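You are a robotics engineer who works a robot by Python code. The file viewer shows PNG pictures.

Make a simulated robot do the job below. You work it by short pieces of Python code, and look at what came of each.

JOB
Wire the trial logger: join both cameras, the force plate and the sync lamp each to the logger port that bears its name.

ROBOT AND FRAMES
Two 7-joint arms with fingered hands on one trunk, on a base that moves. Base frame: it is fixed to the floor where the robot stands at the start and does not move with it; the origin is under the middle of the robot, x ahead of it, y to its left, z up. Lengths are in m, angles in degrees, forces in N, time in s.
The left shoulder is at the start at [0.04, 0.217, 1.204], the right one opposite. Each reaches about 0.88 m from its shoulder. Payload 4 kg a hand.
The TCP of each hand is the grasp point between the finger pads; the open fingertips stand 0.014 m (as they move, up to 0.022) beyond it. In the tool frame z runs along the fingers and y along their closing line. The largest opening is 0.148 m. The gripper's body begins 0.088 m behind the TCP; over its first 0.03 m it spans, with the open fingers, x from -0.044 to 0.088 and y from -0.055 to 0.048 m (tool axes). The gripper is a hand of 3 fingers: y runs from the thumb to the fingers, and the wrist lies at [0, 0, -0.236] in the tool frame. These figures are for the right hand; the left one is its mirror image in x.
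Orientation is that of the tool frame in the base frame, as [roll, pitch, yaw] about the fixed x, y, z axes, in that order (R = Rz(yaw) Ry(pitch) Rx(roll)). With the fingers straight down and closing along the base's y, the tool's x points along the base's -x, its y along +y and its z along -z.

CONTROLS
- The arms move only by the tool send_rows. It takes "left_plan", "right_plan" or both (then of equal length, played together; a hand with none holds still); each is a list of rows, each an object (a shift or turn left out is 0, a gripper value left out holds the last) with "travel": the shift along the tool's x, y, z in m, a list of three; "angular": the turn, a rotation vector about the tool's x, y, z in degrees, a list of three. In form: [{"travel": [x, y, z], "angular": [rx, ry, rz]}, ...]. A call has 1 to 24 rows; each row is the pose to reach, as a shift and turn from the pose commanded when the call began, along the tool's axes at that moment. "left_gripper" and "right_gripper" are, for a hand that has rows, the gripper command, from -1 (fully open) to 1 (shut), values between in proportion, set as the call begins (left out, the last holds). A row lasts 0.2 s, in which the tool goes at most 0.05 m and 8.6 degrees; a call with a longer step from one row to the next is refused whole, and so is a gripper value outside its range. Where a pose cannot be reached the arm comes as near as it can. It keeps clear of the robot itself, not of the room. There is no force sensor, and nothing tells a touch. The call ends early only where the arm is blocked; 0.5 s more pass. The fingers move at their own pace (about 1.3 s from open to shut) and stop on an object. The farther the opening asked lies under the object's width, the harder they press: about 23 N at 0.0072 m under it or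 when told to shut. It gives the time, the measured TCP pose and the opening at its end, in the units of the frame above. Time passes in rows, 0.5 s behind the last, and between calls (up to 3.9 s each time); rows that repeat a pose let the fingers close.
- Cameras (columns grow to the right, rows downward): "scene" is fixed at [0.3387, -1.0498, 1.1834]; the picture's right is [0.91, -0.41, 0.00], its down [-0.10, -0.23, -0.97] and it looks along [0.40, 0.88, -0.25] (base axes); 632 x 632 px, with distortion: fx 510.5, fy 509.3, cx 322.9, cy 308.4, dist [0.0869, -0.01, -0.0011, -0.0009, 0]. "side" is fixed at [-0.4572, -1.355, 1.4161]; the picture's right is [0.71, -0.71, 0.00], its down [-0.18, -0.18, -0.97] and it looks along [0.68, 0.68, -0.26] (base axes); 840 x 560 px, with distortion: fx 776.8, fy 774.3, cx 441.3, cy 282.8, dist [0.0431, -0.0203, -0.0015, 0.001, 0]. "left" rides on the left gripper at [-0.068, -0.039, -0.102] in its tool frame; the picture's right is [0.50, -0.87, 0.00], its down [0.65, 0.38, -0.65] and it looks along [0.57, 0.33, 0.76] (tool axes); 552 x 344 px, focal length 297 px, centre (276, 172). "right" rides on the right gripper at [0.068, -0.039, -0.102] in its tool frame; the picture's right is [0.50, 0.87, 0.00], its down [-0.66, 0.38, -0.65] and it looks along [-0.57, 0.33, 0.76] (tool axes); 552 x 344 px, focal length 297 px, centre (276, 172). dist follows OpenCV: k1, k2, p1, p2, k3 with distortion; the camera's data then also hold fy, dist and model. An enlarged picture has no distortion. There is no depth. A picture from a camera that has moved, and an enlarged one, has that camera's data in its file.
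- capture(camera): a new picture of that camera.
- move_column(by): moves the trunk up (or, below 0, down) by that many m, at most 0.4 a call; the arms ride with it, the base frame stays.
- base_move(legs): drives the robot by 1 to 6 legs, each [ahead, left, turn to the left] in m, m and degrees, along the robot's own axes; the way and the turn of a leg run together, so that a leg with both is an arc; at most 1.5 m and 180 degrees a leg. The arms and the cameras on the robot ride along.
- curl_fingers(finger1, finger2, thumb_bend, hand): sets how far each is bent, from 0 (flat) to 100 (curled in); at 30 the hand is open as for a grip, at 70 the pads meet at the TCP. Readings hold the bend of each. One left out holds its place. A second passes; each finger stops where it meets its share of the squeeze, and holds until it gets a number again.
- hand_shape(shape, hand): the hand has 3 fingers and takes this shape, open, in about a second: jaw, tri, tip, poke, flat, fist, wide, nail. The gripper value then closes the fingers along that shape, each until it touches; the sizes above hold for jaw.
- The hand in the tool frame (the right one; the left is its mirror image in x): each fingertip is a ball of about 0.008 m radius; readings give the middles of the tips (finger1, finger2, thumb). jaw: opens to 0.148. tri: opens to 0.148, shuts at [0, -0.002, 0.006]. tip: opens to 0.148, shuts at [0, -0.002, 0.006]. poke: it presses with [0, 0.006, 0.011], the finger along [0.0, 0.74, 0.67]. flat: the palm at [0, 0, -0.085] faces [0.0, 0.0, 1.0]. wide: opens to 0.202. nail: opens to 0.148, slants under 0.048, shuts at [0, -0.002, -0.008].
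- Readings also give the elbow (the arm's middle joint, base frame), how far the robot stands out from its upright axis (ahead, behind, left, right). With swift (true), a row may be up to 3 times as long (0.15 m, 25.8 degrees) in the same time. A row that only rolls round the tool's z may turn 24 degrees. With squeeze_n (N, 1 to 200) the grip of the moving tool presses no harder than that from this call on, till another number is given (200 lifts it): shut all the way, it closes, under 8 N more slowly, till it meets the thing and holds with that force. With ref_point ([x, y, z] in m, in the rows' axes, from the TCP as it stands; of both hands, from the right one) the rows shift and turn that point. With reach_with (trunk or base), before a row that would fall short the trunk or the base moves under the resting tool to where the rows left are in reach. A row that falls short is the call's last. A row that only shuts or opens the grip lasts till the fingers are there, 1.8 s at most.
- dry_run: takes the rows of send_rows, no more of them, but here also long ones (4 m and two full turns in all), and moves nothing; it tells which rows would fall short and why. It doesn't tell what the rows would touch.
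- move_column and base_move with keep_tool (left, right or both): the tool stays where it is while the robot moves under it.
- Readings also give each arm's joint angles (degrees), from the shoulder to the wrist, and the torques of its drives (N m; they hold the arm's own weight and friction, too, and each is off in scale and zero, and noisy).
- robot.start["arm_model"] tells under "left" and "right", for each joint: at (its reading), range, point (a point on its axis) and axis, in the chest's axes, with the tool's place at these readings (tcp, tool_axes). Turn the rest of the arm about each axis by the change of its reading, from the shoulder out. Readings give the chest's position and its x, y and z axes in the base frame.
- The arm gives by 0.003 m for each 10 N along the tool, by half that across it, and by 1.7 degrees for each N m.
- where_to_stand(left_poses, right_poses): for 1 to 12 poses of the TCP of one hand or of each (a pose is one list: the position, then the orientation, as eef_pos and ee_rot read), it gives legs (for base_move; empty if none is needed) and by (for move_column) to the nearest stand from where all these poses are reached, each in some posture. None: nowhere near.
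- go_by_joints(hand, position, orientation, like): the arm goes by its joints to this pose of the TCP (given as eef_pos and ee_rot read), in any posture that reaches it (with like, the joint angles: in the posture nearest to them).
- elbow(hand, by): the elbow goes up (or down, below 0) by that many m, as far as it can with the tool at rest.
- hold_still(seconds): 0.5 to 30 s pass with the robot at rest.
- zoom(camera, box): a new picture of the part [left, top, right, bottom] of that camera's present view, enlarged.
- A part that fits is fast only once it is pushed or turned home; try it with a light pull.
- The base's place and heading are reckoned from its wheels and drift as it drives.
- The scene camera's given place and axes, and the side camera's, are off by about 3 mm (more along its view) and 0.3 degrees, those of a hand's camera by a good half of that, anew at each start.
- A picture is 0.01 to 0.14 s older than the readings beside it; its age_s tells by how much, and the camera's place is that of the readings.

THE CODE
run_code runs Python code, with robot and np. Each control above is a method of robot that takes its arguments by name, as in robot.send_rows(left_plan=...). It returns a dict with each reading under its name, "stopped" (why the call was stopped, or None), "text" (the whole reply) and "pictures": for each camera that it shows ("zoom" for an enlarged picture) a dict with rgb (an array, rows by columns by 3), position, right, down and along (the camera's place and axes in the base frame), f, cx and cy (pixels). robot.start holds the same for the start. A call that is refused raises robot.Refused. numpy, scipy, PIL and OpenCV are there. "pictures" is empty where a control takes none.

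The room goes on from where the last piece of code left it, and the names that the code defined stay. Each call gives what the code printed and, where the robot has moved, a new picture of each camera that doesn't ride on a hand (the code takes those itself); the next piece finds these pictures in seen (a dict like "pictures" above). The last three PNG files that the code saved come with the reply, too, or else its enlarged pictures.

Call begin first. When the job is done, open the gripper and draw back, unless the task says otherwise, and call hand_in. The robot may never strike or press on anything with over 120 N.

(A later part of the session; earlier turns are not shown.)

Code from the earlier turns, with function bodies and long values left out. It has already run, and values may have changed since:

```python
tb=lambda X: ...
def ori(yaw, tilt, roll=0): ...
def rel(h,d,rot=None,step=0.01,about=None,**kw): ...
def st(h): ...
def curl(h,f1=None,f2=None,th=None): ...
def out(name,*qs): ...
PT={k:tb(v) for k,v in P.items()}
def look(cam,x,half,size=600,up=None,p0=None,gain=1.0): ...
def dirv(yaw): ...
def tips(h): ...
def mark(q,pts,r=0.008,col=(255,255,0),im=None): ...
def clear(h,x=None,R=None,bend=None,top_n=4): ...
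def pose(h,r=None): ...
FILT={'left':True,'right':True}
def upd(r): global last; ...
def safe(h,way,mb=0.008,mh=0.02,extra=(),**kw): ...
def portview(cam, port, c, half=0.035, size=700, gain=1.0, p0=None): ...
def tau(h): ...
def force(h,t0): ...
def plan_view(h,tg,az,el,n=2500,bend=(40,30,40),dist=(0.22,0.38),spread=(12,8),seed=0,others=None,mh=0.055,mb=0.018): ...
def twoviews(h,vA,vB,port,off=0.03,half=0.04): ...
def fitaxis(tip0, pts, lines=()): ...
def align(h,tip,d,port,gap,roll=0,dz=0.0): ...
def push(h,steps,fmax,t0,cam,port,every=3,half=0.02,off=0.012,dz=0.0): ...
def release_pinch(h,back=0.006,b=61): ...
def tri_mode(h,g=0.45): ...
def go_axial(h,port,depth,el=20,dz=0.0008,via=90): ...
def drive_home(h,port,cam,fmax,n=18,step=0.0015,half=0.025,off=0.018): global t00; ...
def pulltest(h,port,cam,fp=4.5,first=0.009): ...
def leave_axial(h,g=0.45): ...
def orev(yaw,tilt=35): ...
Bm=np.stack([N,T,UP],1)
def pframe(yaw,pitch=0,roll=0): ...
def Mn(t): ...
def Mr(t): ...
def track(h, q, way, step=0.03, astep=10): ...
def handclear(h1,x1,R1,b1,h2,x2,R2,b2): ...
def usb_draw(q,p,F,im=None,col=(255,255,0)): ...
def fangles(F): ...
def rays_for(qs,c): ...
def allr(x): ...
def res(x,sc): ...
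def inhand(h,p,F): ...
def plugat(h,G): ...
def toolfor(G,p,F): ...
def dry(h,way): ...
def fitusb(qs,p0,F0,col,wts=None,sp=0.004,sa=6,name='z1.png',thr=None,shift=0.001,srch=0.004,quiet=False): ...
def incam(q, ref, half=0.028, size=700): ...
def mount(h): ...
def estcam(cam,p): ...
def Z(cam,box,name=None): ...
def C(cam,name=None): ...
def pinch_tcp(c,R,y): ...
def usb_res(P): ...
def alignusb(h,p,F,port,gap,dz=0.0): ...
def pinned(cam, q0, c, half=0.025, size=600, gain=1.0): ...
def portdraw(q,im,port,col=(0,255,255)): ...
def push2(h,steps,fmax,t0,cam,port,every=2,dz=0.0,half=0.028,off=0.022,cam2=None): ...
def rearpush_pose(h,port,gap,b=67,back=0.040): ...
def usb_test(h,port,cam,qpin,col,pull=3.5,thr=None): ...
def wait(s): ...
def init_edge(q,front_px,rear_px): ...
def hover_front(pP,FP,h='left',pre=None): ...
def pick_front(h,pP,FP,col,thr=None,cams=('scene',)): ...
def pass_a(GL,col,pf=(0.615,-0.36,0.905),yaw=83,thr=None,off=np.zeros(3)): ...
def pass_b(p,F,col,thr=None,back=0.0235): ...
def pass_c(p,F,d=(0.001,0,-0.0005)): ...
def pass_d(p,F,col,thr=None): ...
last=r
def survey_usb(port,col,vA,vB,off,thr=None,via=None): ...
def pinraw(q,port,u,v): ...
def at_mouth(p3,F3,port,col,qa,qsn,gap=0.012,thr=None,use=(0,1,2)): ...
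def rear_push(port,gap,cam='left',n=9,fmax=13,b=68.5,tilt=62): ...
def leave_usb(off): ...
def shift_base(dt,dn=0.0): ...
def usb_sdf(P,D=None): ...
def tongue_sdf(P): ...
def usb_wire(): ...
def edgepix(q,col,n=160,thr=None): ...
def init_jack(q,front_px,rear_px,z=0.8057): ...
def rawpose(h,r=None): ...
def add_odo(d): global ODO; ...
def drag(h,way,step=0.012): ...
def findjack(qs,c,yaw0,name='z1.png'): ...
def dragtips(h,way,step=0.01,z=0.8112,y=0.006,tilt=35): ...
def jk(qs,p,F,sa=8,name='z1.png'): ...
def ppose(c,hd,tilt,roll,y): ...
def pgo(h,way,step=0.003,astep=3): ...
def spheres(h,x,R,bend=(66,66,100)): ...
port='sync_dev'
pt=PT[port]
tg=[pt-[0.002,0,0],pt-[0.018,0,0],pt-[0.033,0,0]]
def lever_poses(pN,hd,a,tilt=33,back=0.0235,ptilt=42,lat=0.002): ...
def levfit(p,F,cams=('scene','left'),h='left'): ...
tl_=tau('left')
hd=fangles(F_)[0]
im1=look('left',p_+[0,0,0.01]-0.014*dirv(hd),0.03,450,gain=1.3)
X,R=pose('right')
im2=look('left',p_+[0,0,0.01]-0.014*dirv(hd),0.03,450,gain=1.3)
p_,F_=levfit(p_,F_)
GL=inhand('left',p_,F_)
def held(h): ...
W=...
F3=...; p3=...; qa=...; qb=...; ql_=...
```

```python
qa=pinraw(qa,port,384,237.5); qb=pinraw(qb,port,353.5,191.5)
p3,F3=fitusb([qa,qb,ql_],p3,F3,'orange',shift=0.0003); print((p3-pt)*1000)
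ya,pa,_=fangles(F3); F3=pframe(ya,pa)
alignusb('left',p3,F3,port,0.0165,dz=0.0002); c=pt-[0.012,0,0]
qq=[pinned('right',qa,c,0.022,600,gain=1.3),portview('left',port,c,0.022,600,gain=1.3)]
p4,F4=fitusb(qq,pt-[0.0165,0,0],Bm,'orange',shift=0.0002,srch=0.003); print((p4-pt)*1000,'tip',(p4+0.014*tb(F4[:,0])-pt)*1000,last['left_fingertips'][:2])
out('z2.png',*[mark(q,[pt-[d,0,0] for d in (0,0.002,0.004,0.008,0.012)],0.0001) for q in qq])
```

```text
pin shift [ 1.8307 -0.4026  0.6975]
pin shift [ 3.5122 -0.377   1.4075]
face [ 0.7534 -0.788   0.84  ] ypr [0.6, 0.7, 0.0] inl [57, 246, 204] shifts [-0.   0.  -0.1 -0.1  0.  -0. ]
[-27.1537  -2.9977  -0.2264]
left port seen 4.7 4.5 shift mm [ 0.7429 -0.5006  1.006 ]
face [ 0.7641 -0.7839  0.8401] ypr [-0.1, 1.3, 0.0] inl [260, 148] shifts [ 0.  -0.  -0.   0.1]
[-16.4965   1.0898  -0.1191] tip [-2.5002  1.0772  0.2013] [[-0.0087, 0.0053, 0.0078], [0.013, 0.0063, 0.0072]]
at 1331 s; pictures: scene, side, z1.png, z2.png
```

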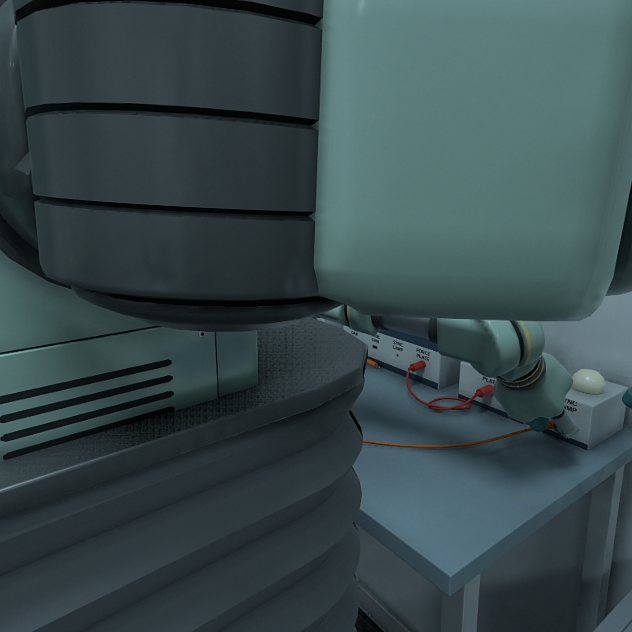

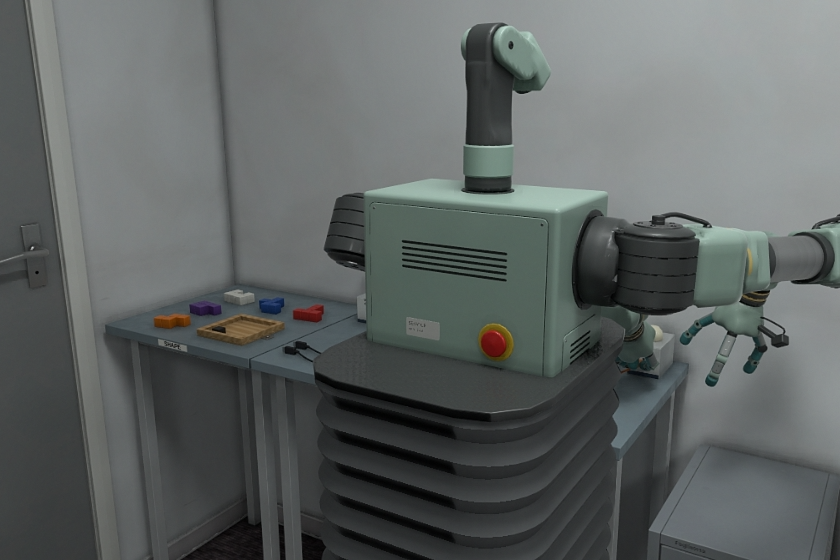

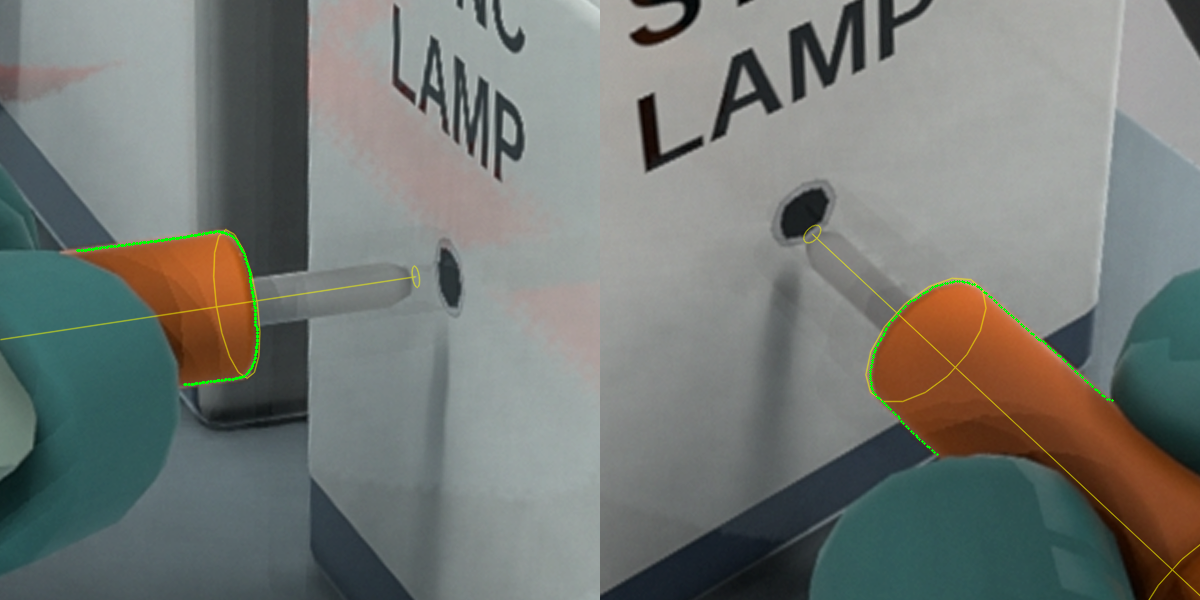

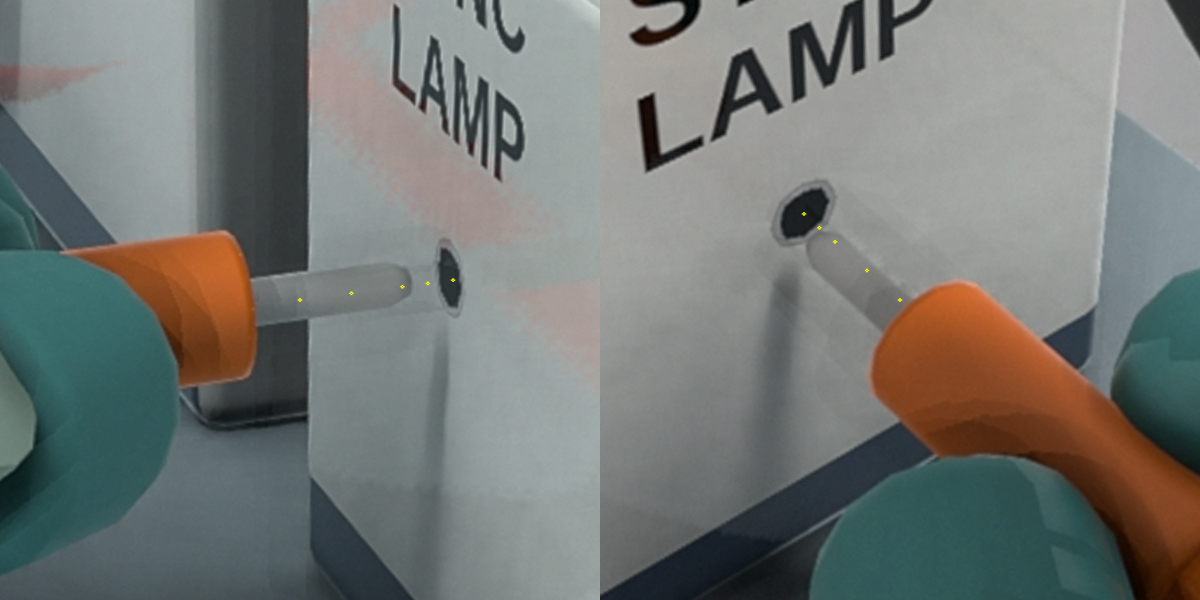

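```python
rel('left',[0.001,-0.0009,0],step=0.002); t0=tau('left')
push2('left',[0.0015]*9,5,t0,'right',port,every=3,dz=0.00003,half=0.022,off=0.012,cam2='left')
```

```text
0 [-1.1  0.6  1. ] [[-36.7, 1.8], [-35.2, 2.1], [-86.5, 17.4]] 0.7426 0.7426
1 [-1.2  0.5  0.8] [[-35.2, 1.9], [-33.7, 2.1], [-85.0, 17.5]] 0.7436 0.7441
2 [-1.8  0.5  1.3] [[-33.7, 1.9], [-32.2, 2.1], [-83.5, 17.5]] 0.7458 0.7456
3 [-1.7 -0.2  0.4] [[-32.9, 1.4], [-31.4, 1.7], [-82.0, 17.5]] 0.7463 0.7471
4 [-3.4 -0.1  0.8] [[-31.4, 1.5], [-29.9, 1.7], [-80.5, 17.6]] 0.748 0.7486
5 [-5.3  0.4  1.1] [[-30.5, 0.6], [-29.2, 1.1], [-79.0, 17.6]] 0.7491 0.7501
at 1336 s; pictures: scene, side, z1.png
```

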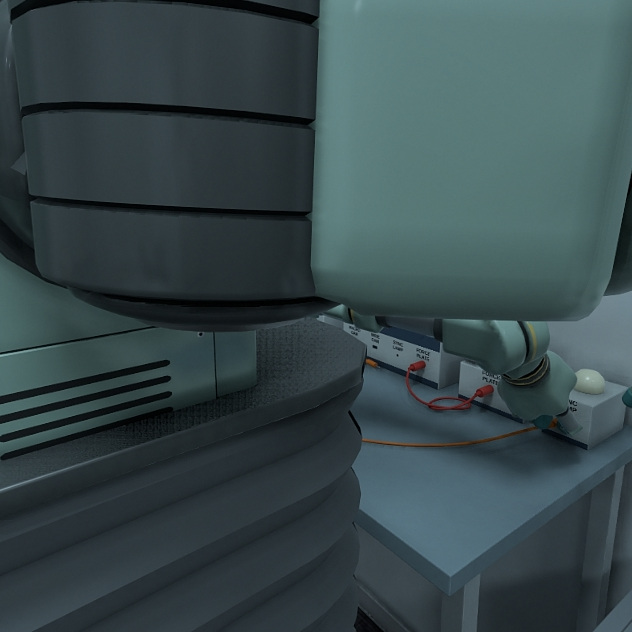

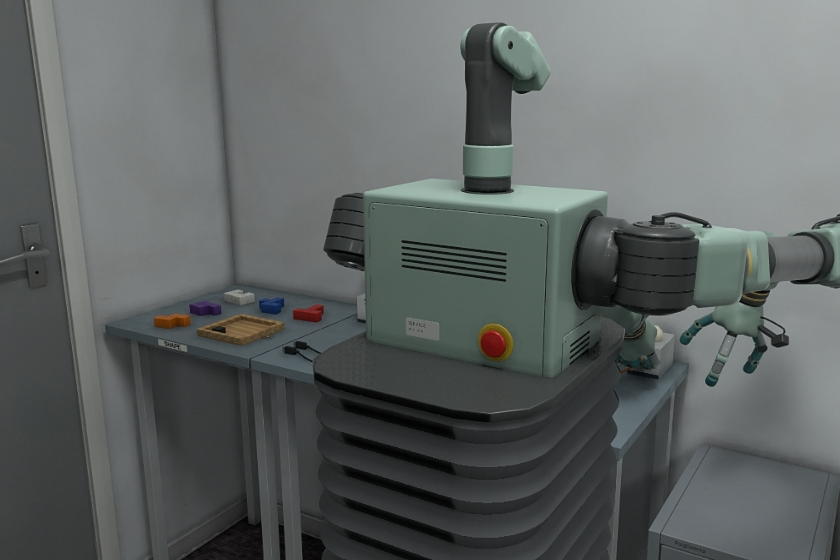

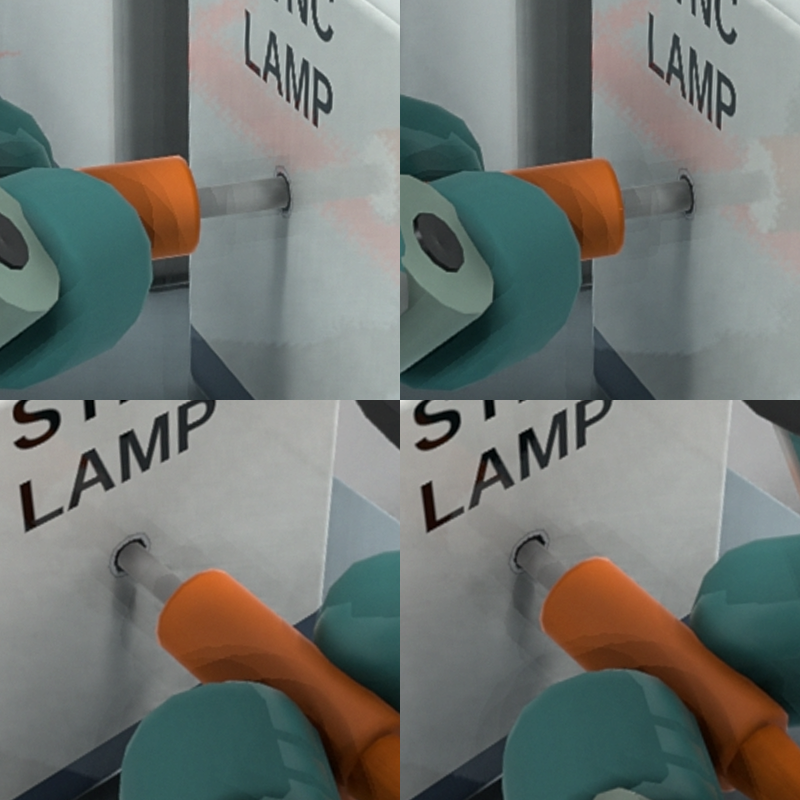

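```python
push2('left',[0.0013]*6,7.5,t0,'right',port,every=2,dz=0.00025,half=0.022,off=0.012,cam2='left'); print(last['left_fingertips'][:2])
```

```text
0 [-4.   0.3  0.1] [[-29.2, 0.8], [-27.9, 1.4], [-77.7, 17.8]] 0.7493 0.7514
1 [-3.5  0.   0. ] [[-27.9, 1.1], [-26.6, 1.6], [-76.4, 18.1]] 0.7512 0.7527
2 [-5.5  0.4  1.5] [[-26.6, 1.3], [-25.3, 1.2], [-75.1, 18.3]] 0.7521 0.754
3 [-7.2  0.5  2.1] [[-25.3, 1.6], [-24.0, 1.5], [-73.8, 18.6]] 0.7525 0.7553
4 [-7.1  0.5  1.1] [[-24.5, 1.5], [-22.7, 1.7], [-72.5, 18.8]] 0.7553 0.7566
5 [-8.1  0.   1.2] [[-23.2, 1.7], [-22.1, 1.5], [-71.2, 19.1]] 0.7567 0.7579
[[-0.011, 0.0076, 0.0078], [0.0108, 0.0092, 0.0072]]
at 1339 s; pictures: scene, side, z1.png
```

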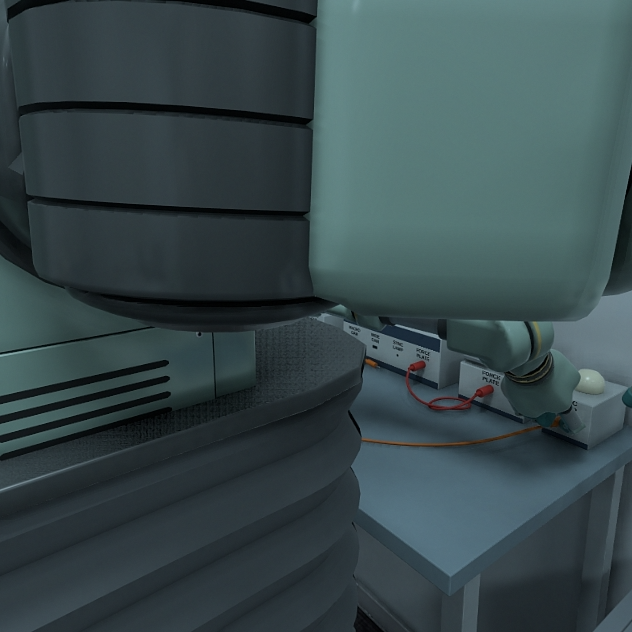

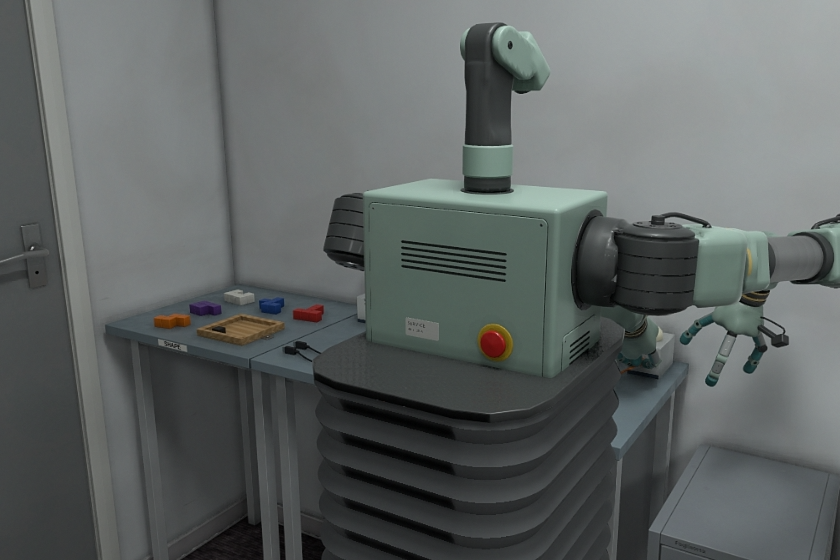

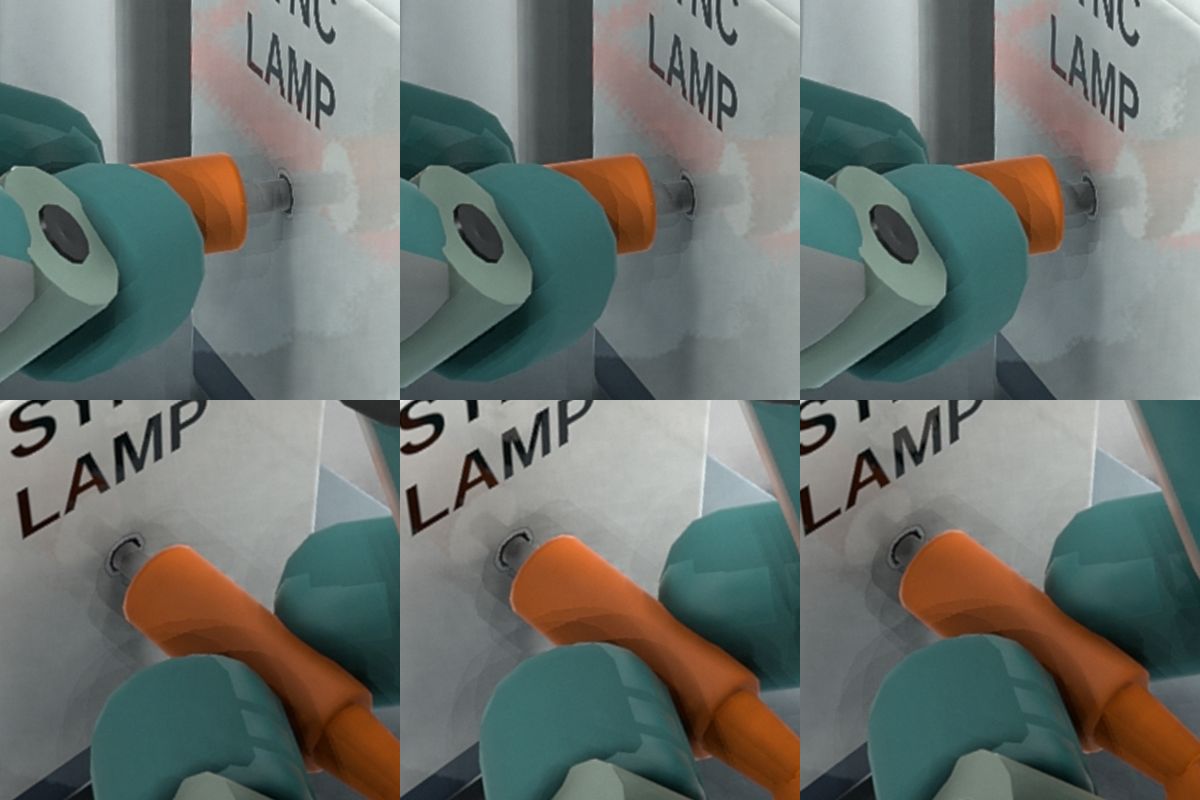

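```python
curl('left',72,71); print(last['left_fingertips'][:2],force('left',t0))
push2('left',[0.0012]*6,11,t0,'right',port,every=2,dz=0.0,half=0.022,off=0.012,cam2='left'); print(last['left_fingertips'][:2])
```

```text
[[-0.008, 0.0025, 0.0065], [0.0096, 0.0024, 0.0058]] [-3.9 -1.8  3.6]
0 [-3.5 -1.6  2.8] [[-19.2, 6.5], [-16.2, 7.2], [-70.5, 19.4]] 0.759 0.7591
1 [-5.  -1.3  3.3] [[-18.0, 6.5], [-15.0, 7.2], [-69.3, 19.4]] 0.7588 0.7603
2 [-4.8 -1.6  3. ] [[-16.8, 6.5], [-13.8, 7.2], [-68.1, 19.4]] 0.7603 0.7615
3 [-6.3 -1.5  4. ] [[-15.6, 6.5], [-12.6, 7.2], [-66.9, 19.4]] 0.7636 0.7627
4 [-6.3 -1.6  4.4] [[-14.4, 6.5], [-11.4, 7.2], [-65.7, 19.4]] 0.7638 0.7639
5 [-4.6 -3.9  2.1] [[-12.7, 8.2], [-10.2, 7.2], [-62.9, 17.8]] 0.7623 0.7651
[[-0.0075, 0.0009, 0.0057], [0.0098, 0.0017, 0.007]]
at 1343 s; pictures: scene, side, z1.png
```

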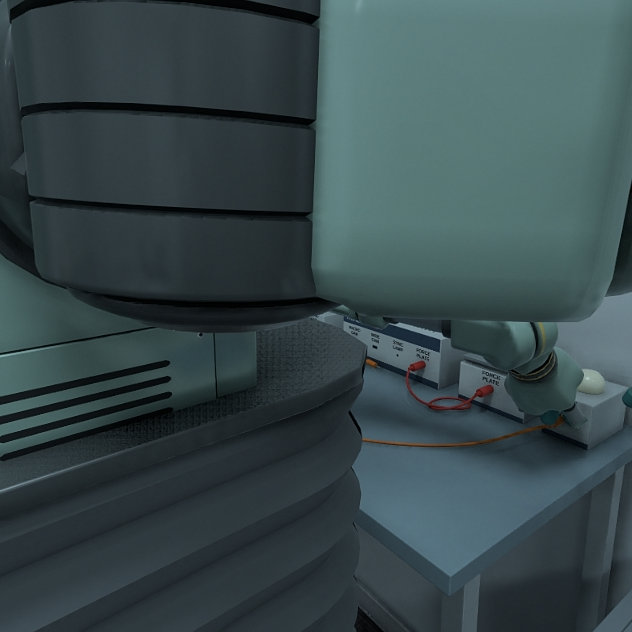

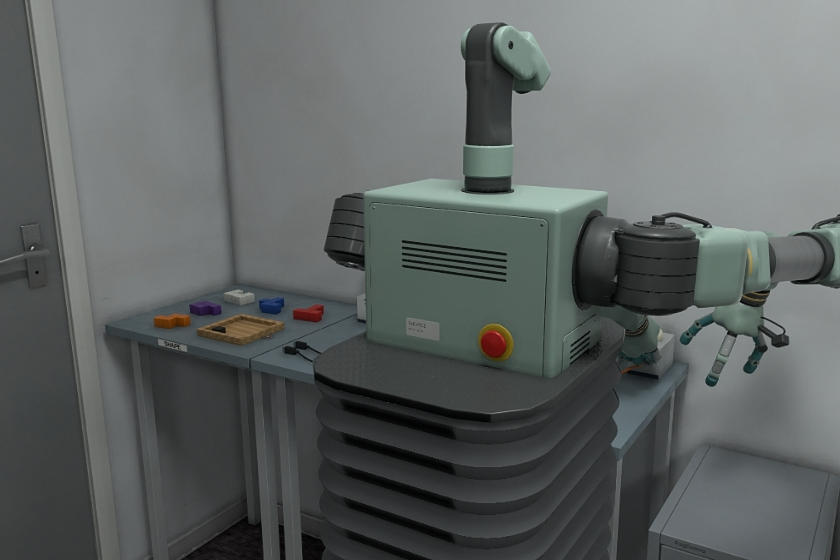

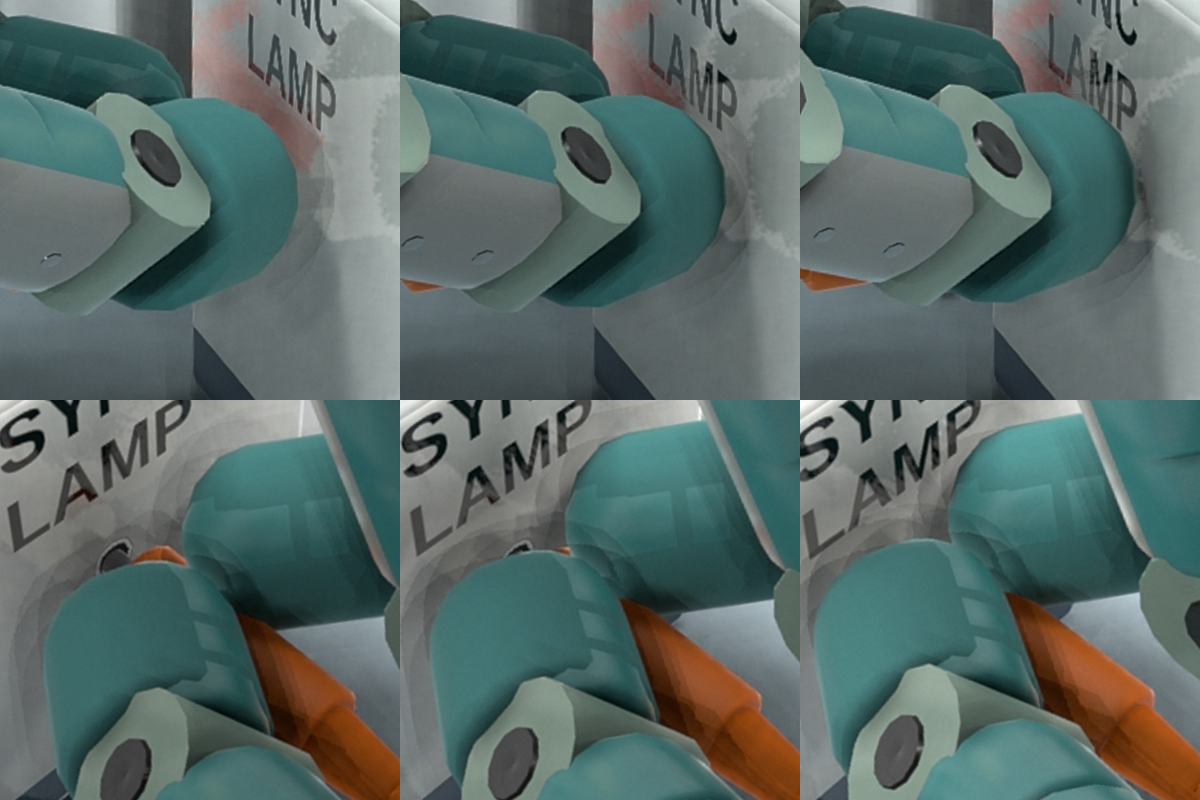

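```python
rel('left',[-0.001,0,0.004],step=0.002); curl('left',60,60); FILT['left']=True
rel('left',[-0.012,0,0.006],step=0.006); rel('left',[-0.02,0,0.04],step=0.015)
c=pt-[0.022,0,0]; qq=[pinned('right',qa,c,0.035,600,gain=1.3),look('scene',c,0.035,600,gain=1.4)]
p5,F5=fitusb(qq,pt-[0.005,0,0],pframe(0,3),'orange',shift=0.0003); print((p5-pt)*1000)
```

```text
face [ 0.7753 -0.7848  0.8404] ypr [-2.0, 0.9, -0.6] inl [129, 121] shifts [-0.   0.1 -0.  -0. ]
[-5.2249  0.2023  0.2047]
at 1348 s; pictures: scene, side, z1.png
```

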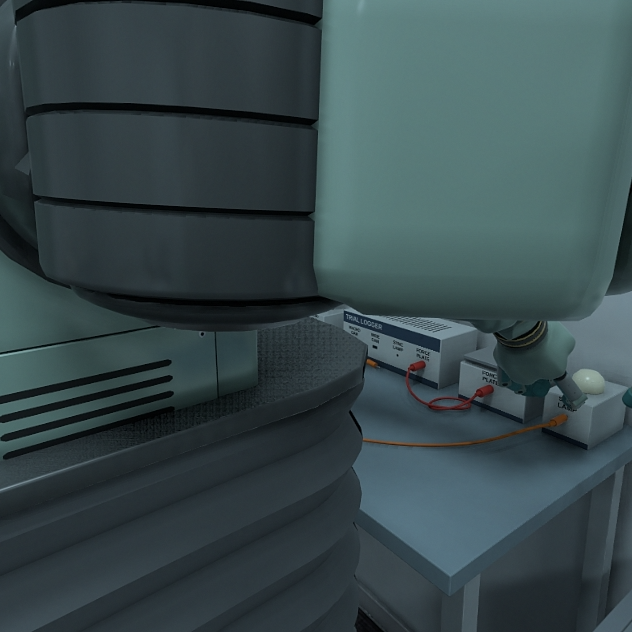

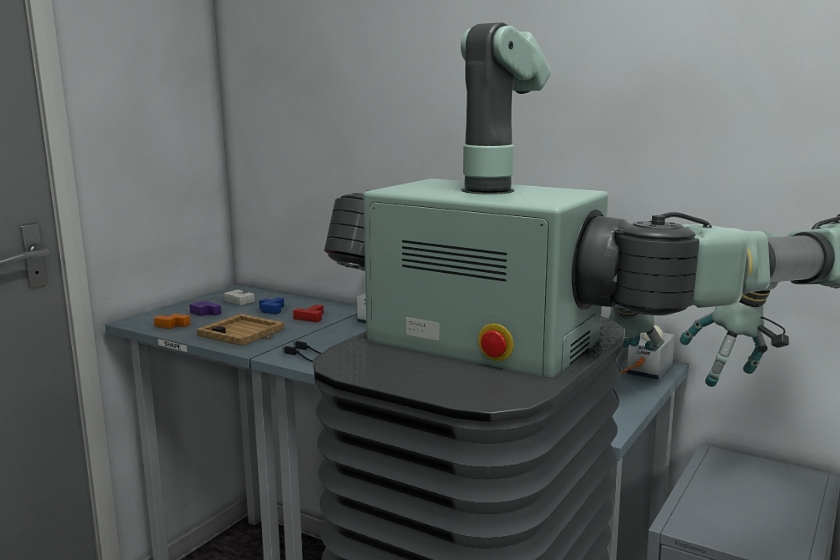

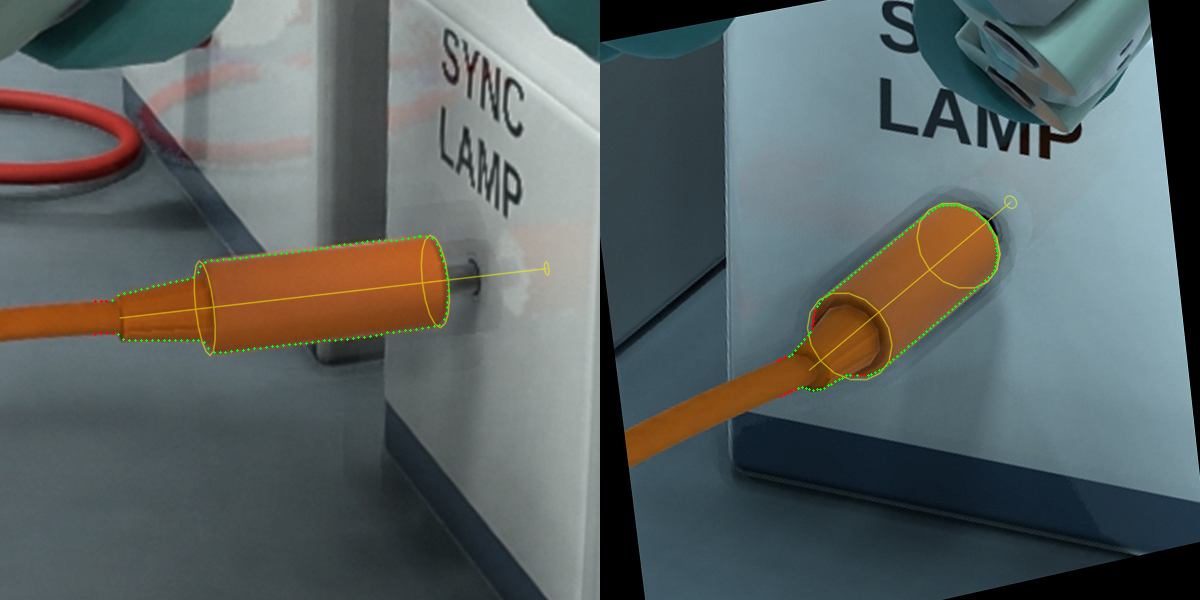

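```python
add_odo(np.array([0.0012,-0.0012,0]))
safe('left',[([0.65,pt[1]+0.02,0.97],ori(180,-35))]); tri_mode('left'); st('left')
Ra=ori(180,-70); xa=pt+[-0.026,0,0.0008]-tb(Ra@np.array([0,0,0.006]))
dry('left',[([0.65,pt[1],0.96],ori(180,-35)),(xa+[-0.03,0,0.09],Ra),(xa+[0,0,0.035],Ra),(xa,Ra),(xa+[0.015,0,0],Ra)]); print(tb(np.array(last['left_elbow'])))
```

```text
left tb [ 0.6498 -0.7649  0.9703] yaw -179.8 tilt -35.0 roll 0.2 q [75, 11, -78, 106, 88, -127, -50] bend [59.0, 59.0, 59.0] tips [[-0.0238, 0.0143, 0.0058], [0.0245, 0.0136, 0.0065], [-0.0001, -0.028, 0.006]]
left 6 every row is in reach
left fingertips at the last pose, as now bent (base frame): [[0.926, -0.55, 0.827], [0.938, -0.597, 0.827], [0.946, -0.57, 0.866]]
[ 0.4911 -0.4912  1.1106]
at 1357 s; pictures: scene, side
```

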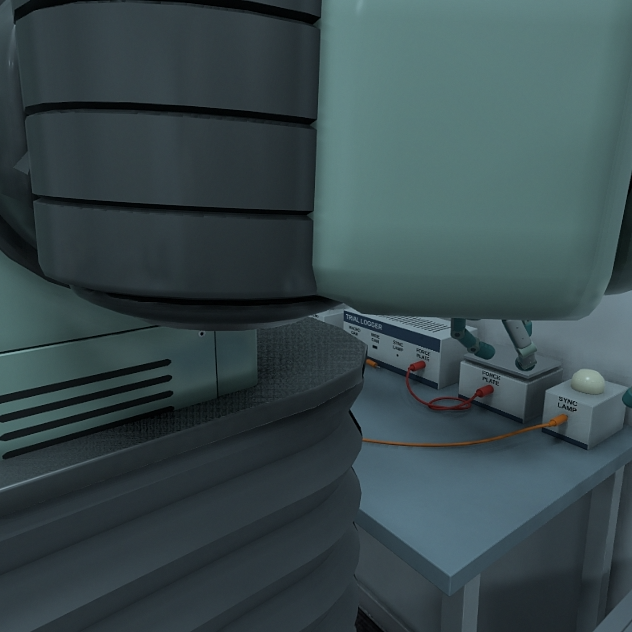

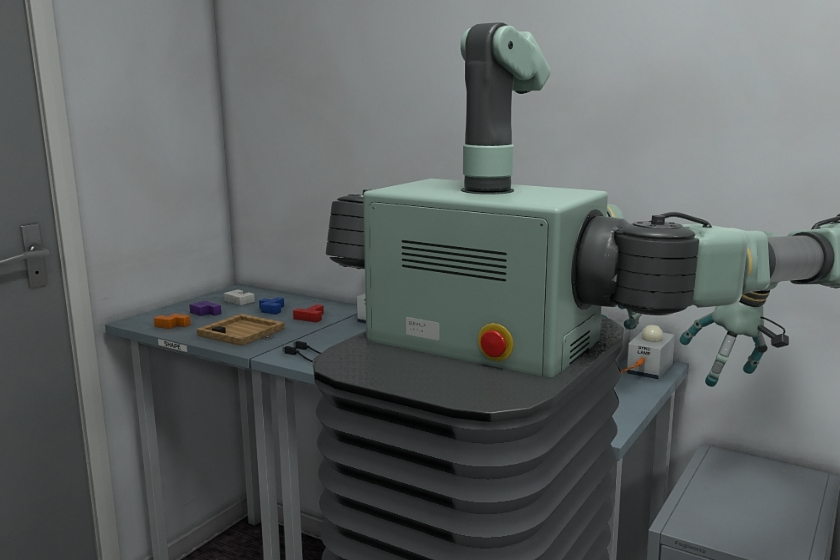

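```python
go_axial('left',port,0.026); print(((tips('left')-pt)*1000).round(1))
c=pt-[0.022,0,0]; qq=[pinned('right',qa,c,0.04,600,gain=1.3),look('left',c,0.04,600,gain=1.3)]
out('z1.png',*[mark(q,[pt,pt-[0.0052,0,0],pt-[0.0332,0,0],pt-[0.0432,0,0]],0.0004) for q in qq])
```

```text
[(('th0', 'sync'), np.float64(6.7)), (('th1', 'sync'), np.float64(17.0)), (('f11', 'table'), np.float64(17.3))]
Traceback (most recent call last):
  File "code239", line 1, in <module>
    go_axial('left',port,0.026); print(((tips('left')-pt)*1000).round(1))
    ~~~~~~~~^^^^^^^^^^^^^^^^^^^
  File "code83", line 10, in go_axial
    safe(h,[([0.65,pt[1],0.96],ori(180,-35)),(xa+[-0.03,0,0.09],Ra),(xa+[0,0,0.035],Ra)])
    ~~~~^^^^^^^^^^^^^^^^^^^^^^^^^^^^^^^^^^^^^^^^^^^^^^^^^^^^^^^^^^^^^^^^^^^^^^^^^^^^^^^^^
  File "code54", line 10, in safe
    if bc<mb or hc<mh: raise RuntimeError('too close %s %s'%(bc,hc))
                       ^^^^^^^^^^^^^^^^^^^^^^^^^^^^^^^^^^^^^^^^^^^^^
RuntimeError: too close 0.0076 0.0477
at 1357 s; pictures: none, as the robot has not moved
```

```python
def go_axial2(h,port,depth,el=20,dz=0.0008,g=0.55):
    pt=PT[port]; Ra=ori(180,el-90); xa=pt+[-depth,0,dz]-tb(Ra@np.array([0,0,0.006]))
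    upd(robot.send_rows(**{h+'_plan':[{}]*3,h+'_gripper':g})); print(last[h+'_fingertips'],clear(h,xa,Ra,None,3))
    safe(h,[([0.65,pt[1],0.96],ori(180,-35)),(xa+[-0.03,0,0.09],Ra),(xa+[-0.008,0,0.035],Ra)])
    safe(h,[(xa+[-0.004,0,0.004],Ra),(xa,Ra)],step=0.008,mb=0.005); st(h); print(((tips(h)-pt)*1000).round(1))
go_axial2('left',port,0.026)
c=pt-[0.022,0,0]; qq=[pinned('right',qa,c,0.04,600,gain=1.3),look('left',c,0.04,600,gain=1.3)]
out('z1.png',*[mark(q,[pt,pt-[0.0052,0,0],pt-[0.0332,0,0],pt-[0.0432,0,0]],0.0004) for q in qq])
```

```text
[[-0.0206, 0.0127, 0.0068], [0.0192, 0.0122, 0.0064], [0.0002, -0.0242, 0.0056]] [(('th0', 'sync'), np.float64(8.7)), (('th1', 'sync'), np.float64(17.7)), (('f11', 'table'), np.float64(19.7))]
left tb [ 0.7488 -0.7849  0.8435] yaw 179.9 tilt -70.1 roll 0.0 q [63, 5, -102, 80, 18, -92, -49] bend [61.0, 61.0, 61.0] tips [[-0.0206, 0.0127, 0.0068], [0.0209, 0.0124, 0.0055], [0.0002, -0.0242, 0.0056]]
[[-29.6  20.6 -10.9]
 [-30.8 -20.9 -10.2]
 [-18.2  -0.2  24.2]]
at 1363 s; pictures: scene, side, z1.png
```

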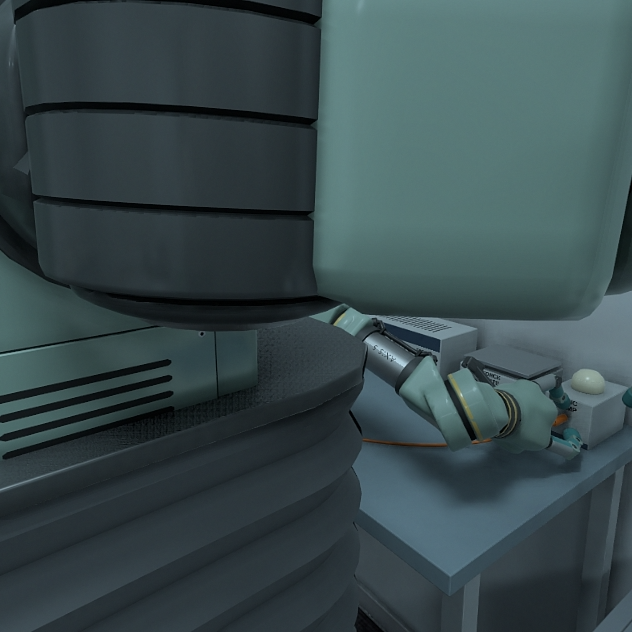

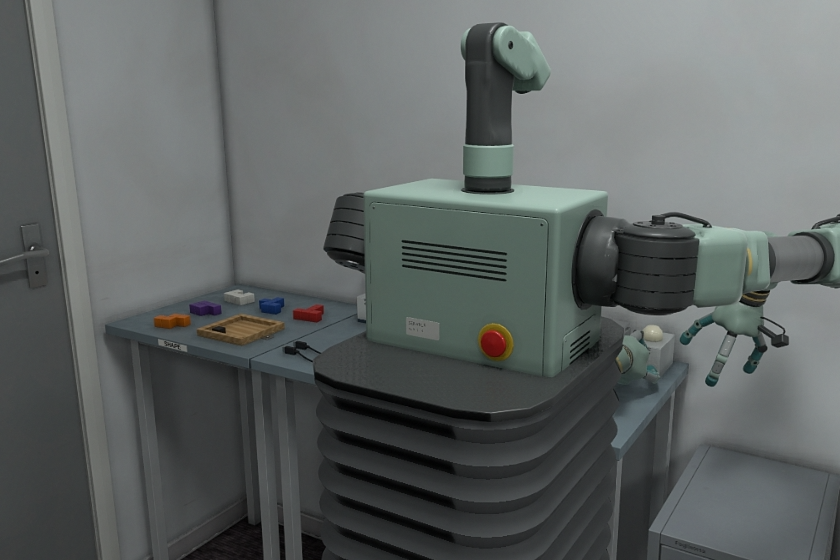

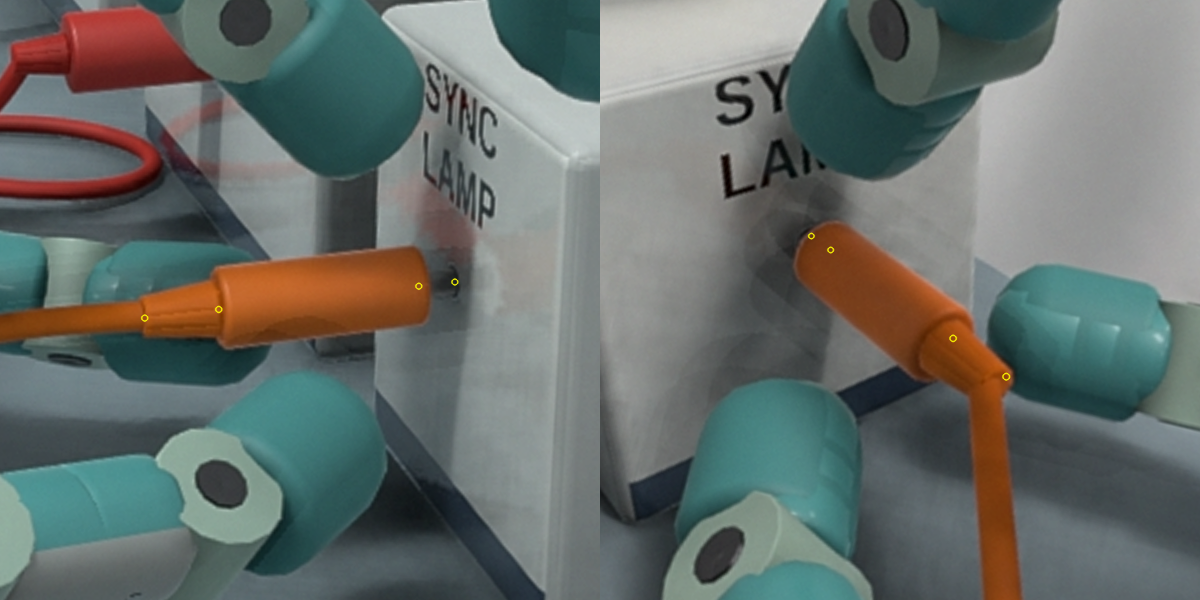

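```python
rel('left',[0.0015,0.0007,0],step=0.002)
drive_home('left',port,'right',17,n=14,step=0.0013); print(((tips('left')-pt)*1000).round(1))
im=pinned('right',qa,pt-[0.012,0,0],0.022,500,gain=1.3); out('z2.png',im,look('left',pt-[0.012,0,0],0.022,500,gain=1.3))
```

```text
0.0075 [[-0.0108, 0.0053, 0.0048], [0.0098, 0.0041, 0.004], [0.0002, -0.0089, 0.0052]] [ 1.5 -0.4  1.1]
0 [-0.1  0.9  1.9] [ 0.7515 -0.7832  0.8451] 0.752
1 [-3.5  1.3  2.1] [ 0.7513 -0.7839  0.8429] 0.7533
2 [-4.8  0.9  2.3] [ 0.7515 -0.784   0.8427] 0.7546
3 [-8.9  2.1  2.6] [ 0.7517 -0.7842  0.843 ] 0.7559
4 [-11.9   2.5   2.7] [ 0.7529 -0.7857  0.8429] 0.7572
5 [-11.6   1.8   2.5] [ 0.7534 -0.7856  0.8426] 0.7585
6 [-14.9   2.9   3.9] [ 0.7536 -0.7832  0.8426] 0.7598
7 [-15.2   2.8   3.1] [ 0.754  -0.7833  0.8428] 0.7611
8 [-14.2   3.    4.5] [ 0.7569 -0.7857  0.8443] 0.7624
9 [-14.5   2.6   4.5] [ 0.7569 -0.7858  0.8436] 0.7637
10 [-17.3   2.3   4.6] [ 0.757  -0.7858  0.8436] 0.765
[[-13.   10.9  -4. ]
 [-12.5  -8.3  -3.8]
 [ -9.4   0.3   8.3]]
at 1371 s; pictures: scene, side, z1.png, z2.png
```

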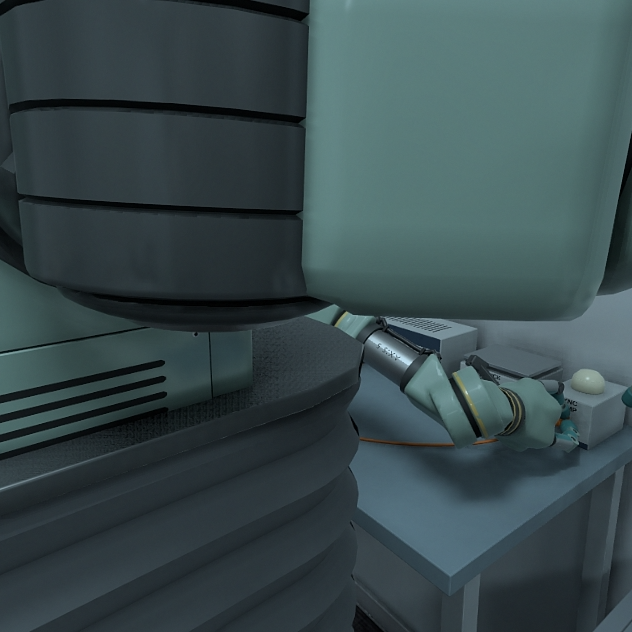

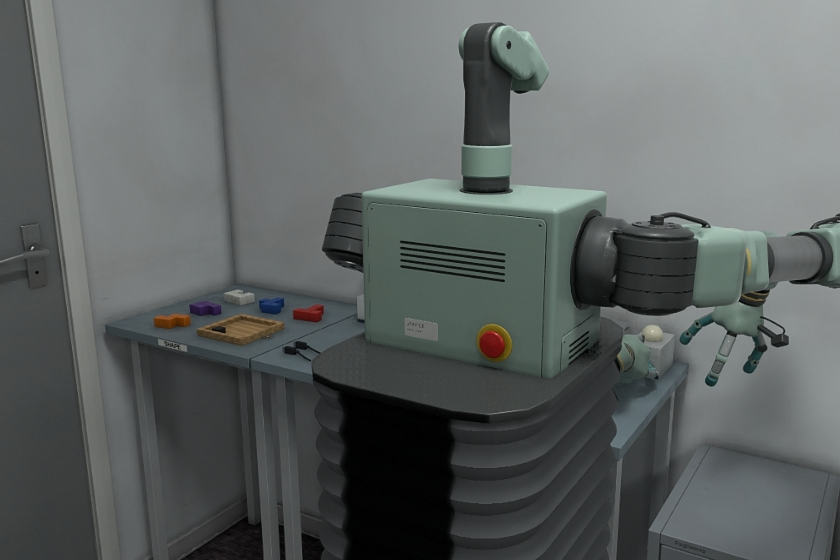

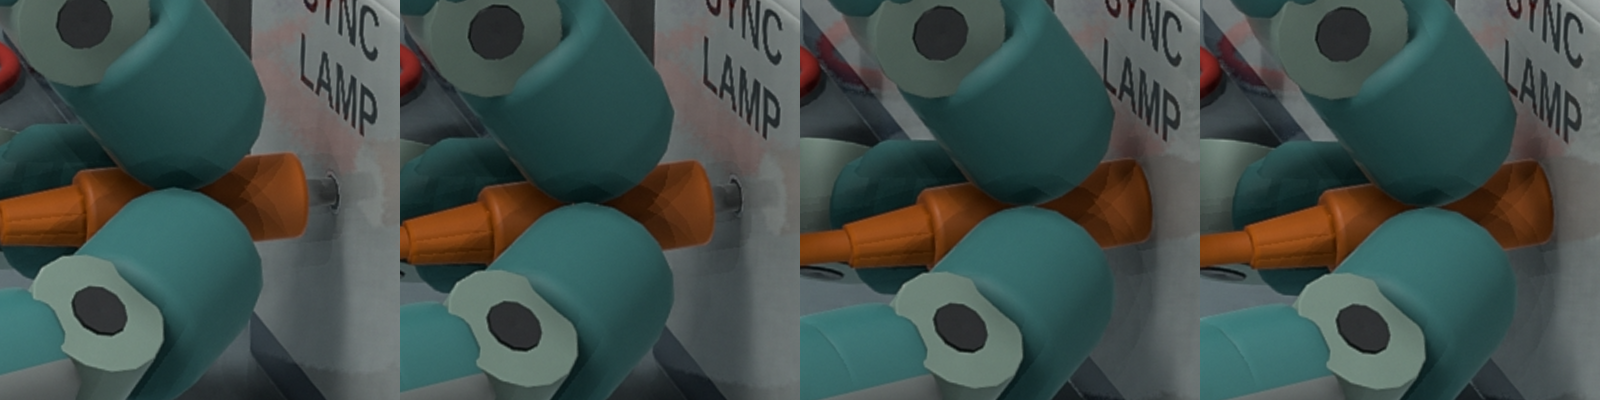

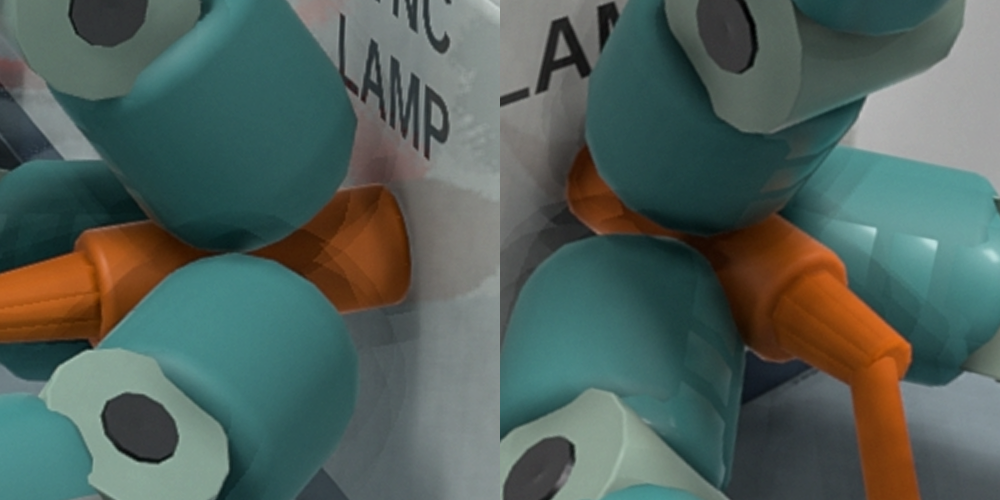

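```python
ims=pulltest('left',port,'right',fp=4.0,first=0.008)
leave_axial('left',g=0.5)
c=pt-[0.02,0,0]; qq=[pinned('right',qa,c,0.03,500,gain=1.3),look('scene',c,0.03,500,gain=1.4)]
p5,F5=fitusb(qq,pt,Bm,'orange',shift=0.0002); print((p5-pt)*1000); out('z2.png',*ims)
```

```text
pull [ 3.2 -1.3  1.1] [ 0.7563 -0.7839  0.8445]
pull [ 6.8 -1.9  0.3] [ 0.7564 -0.7836  0.8434]
press [-8.7  1.2  4.1] [ 0.7584 -0.7845  0.8432]
[-3.6  0.4  3. ]
face [ 0.7806 -0.7851  0.8403] ypr [-0.3, 1.6, 0.0] inl [137, 122] shifts [-0. -0.  0.  0.]
[ 0.0277 -0.1416  0.0799]
at 1379 s; pictures: scene, side, z1.png, z2.png
```

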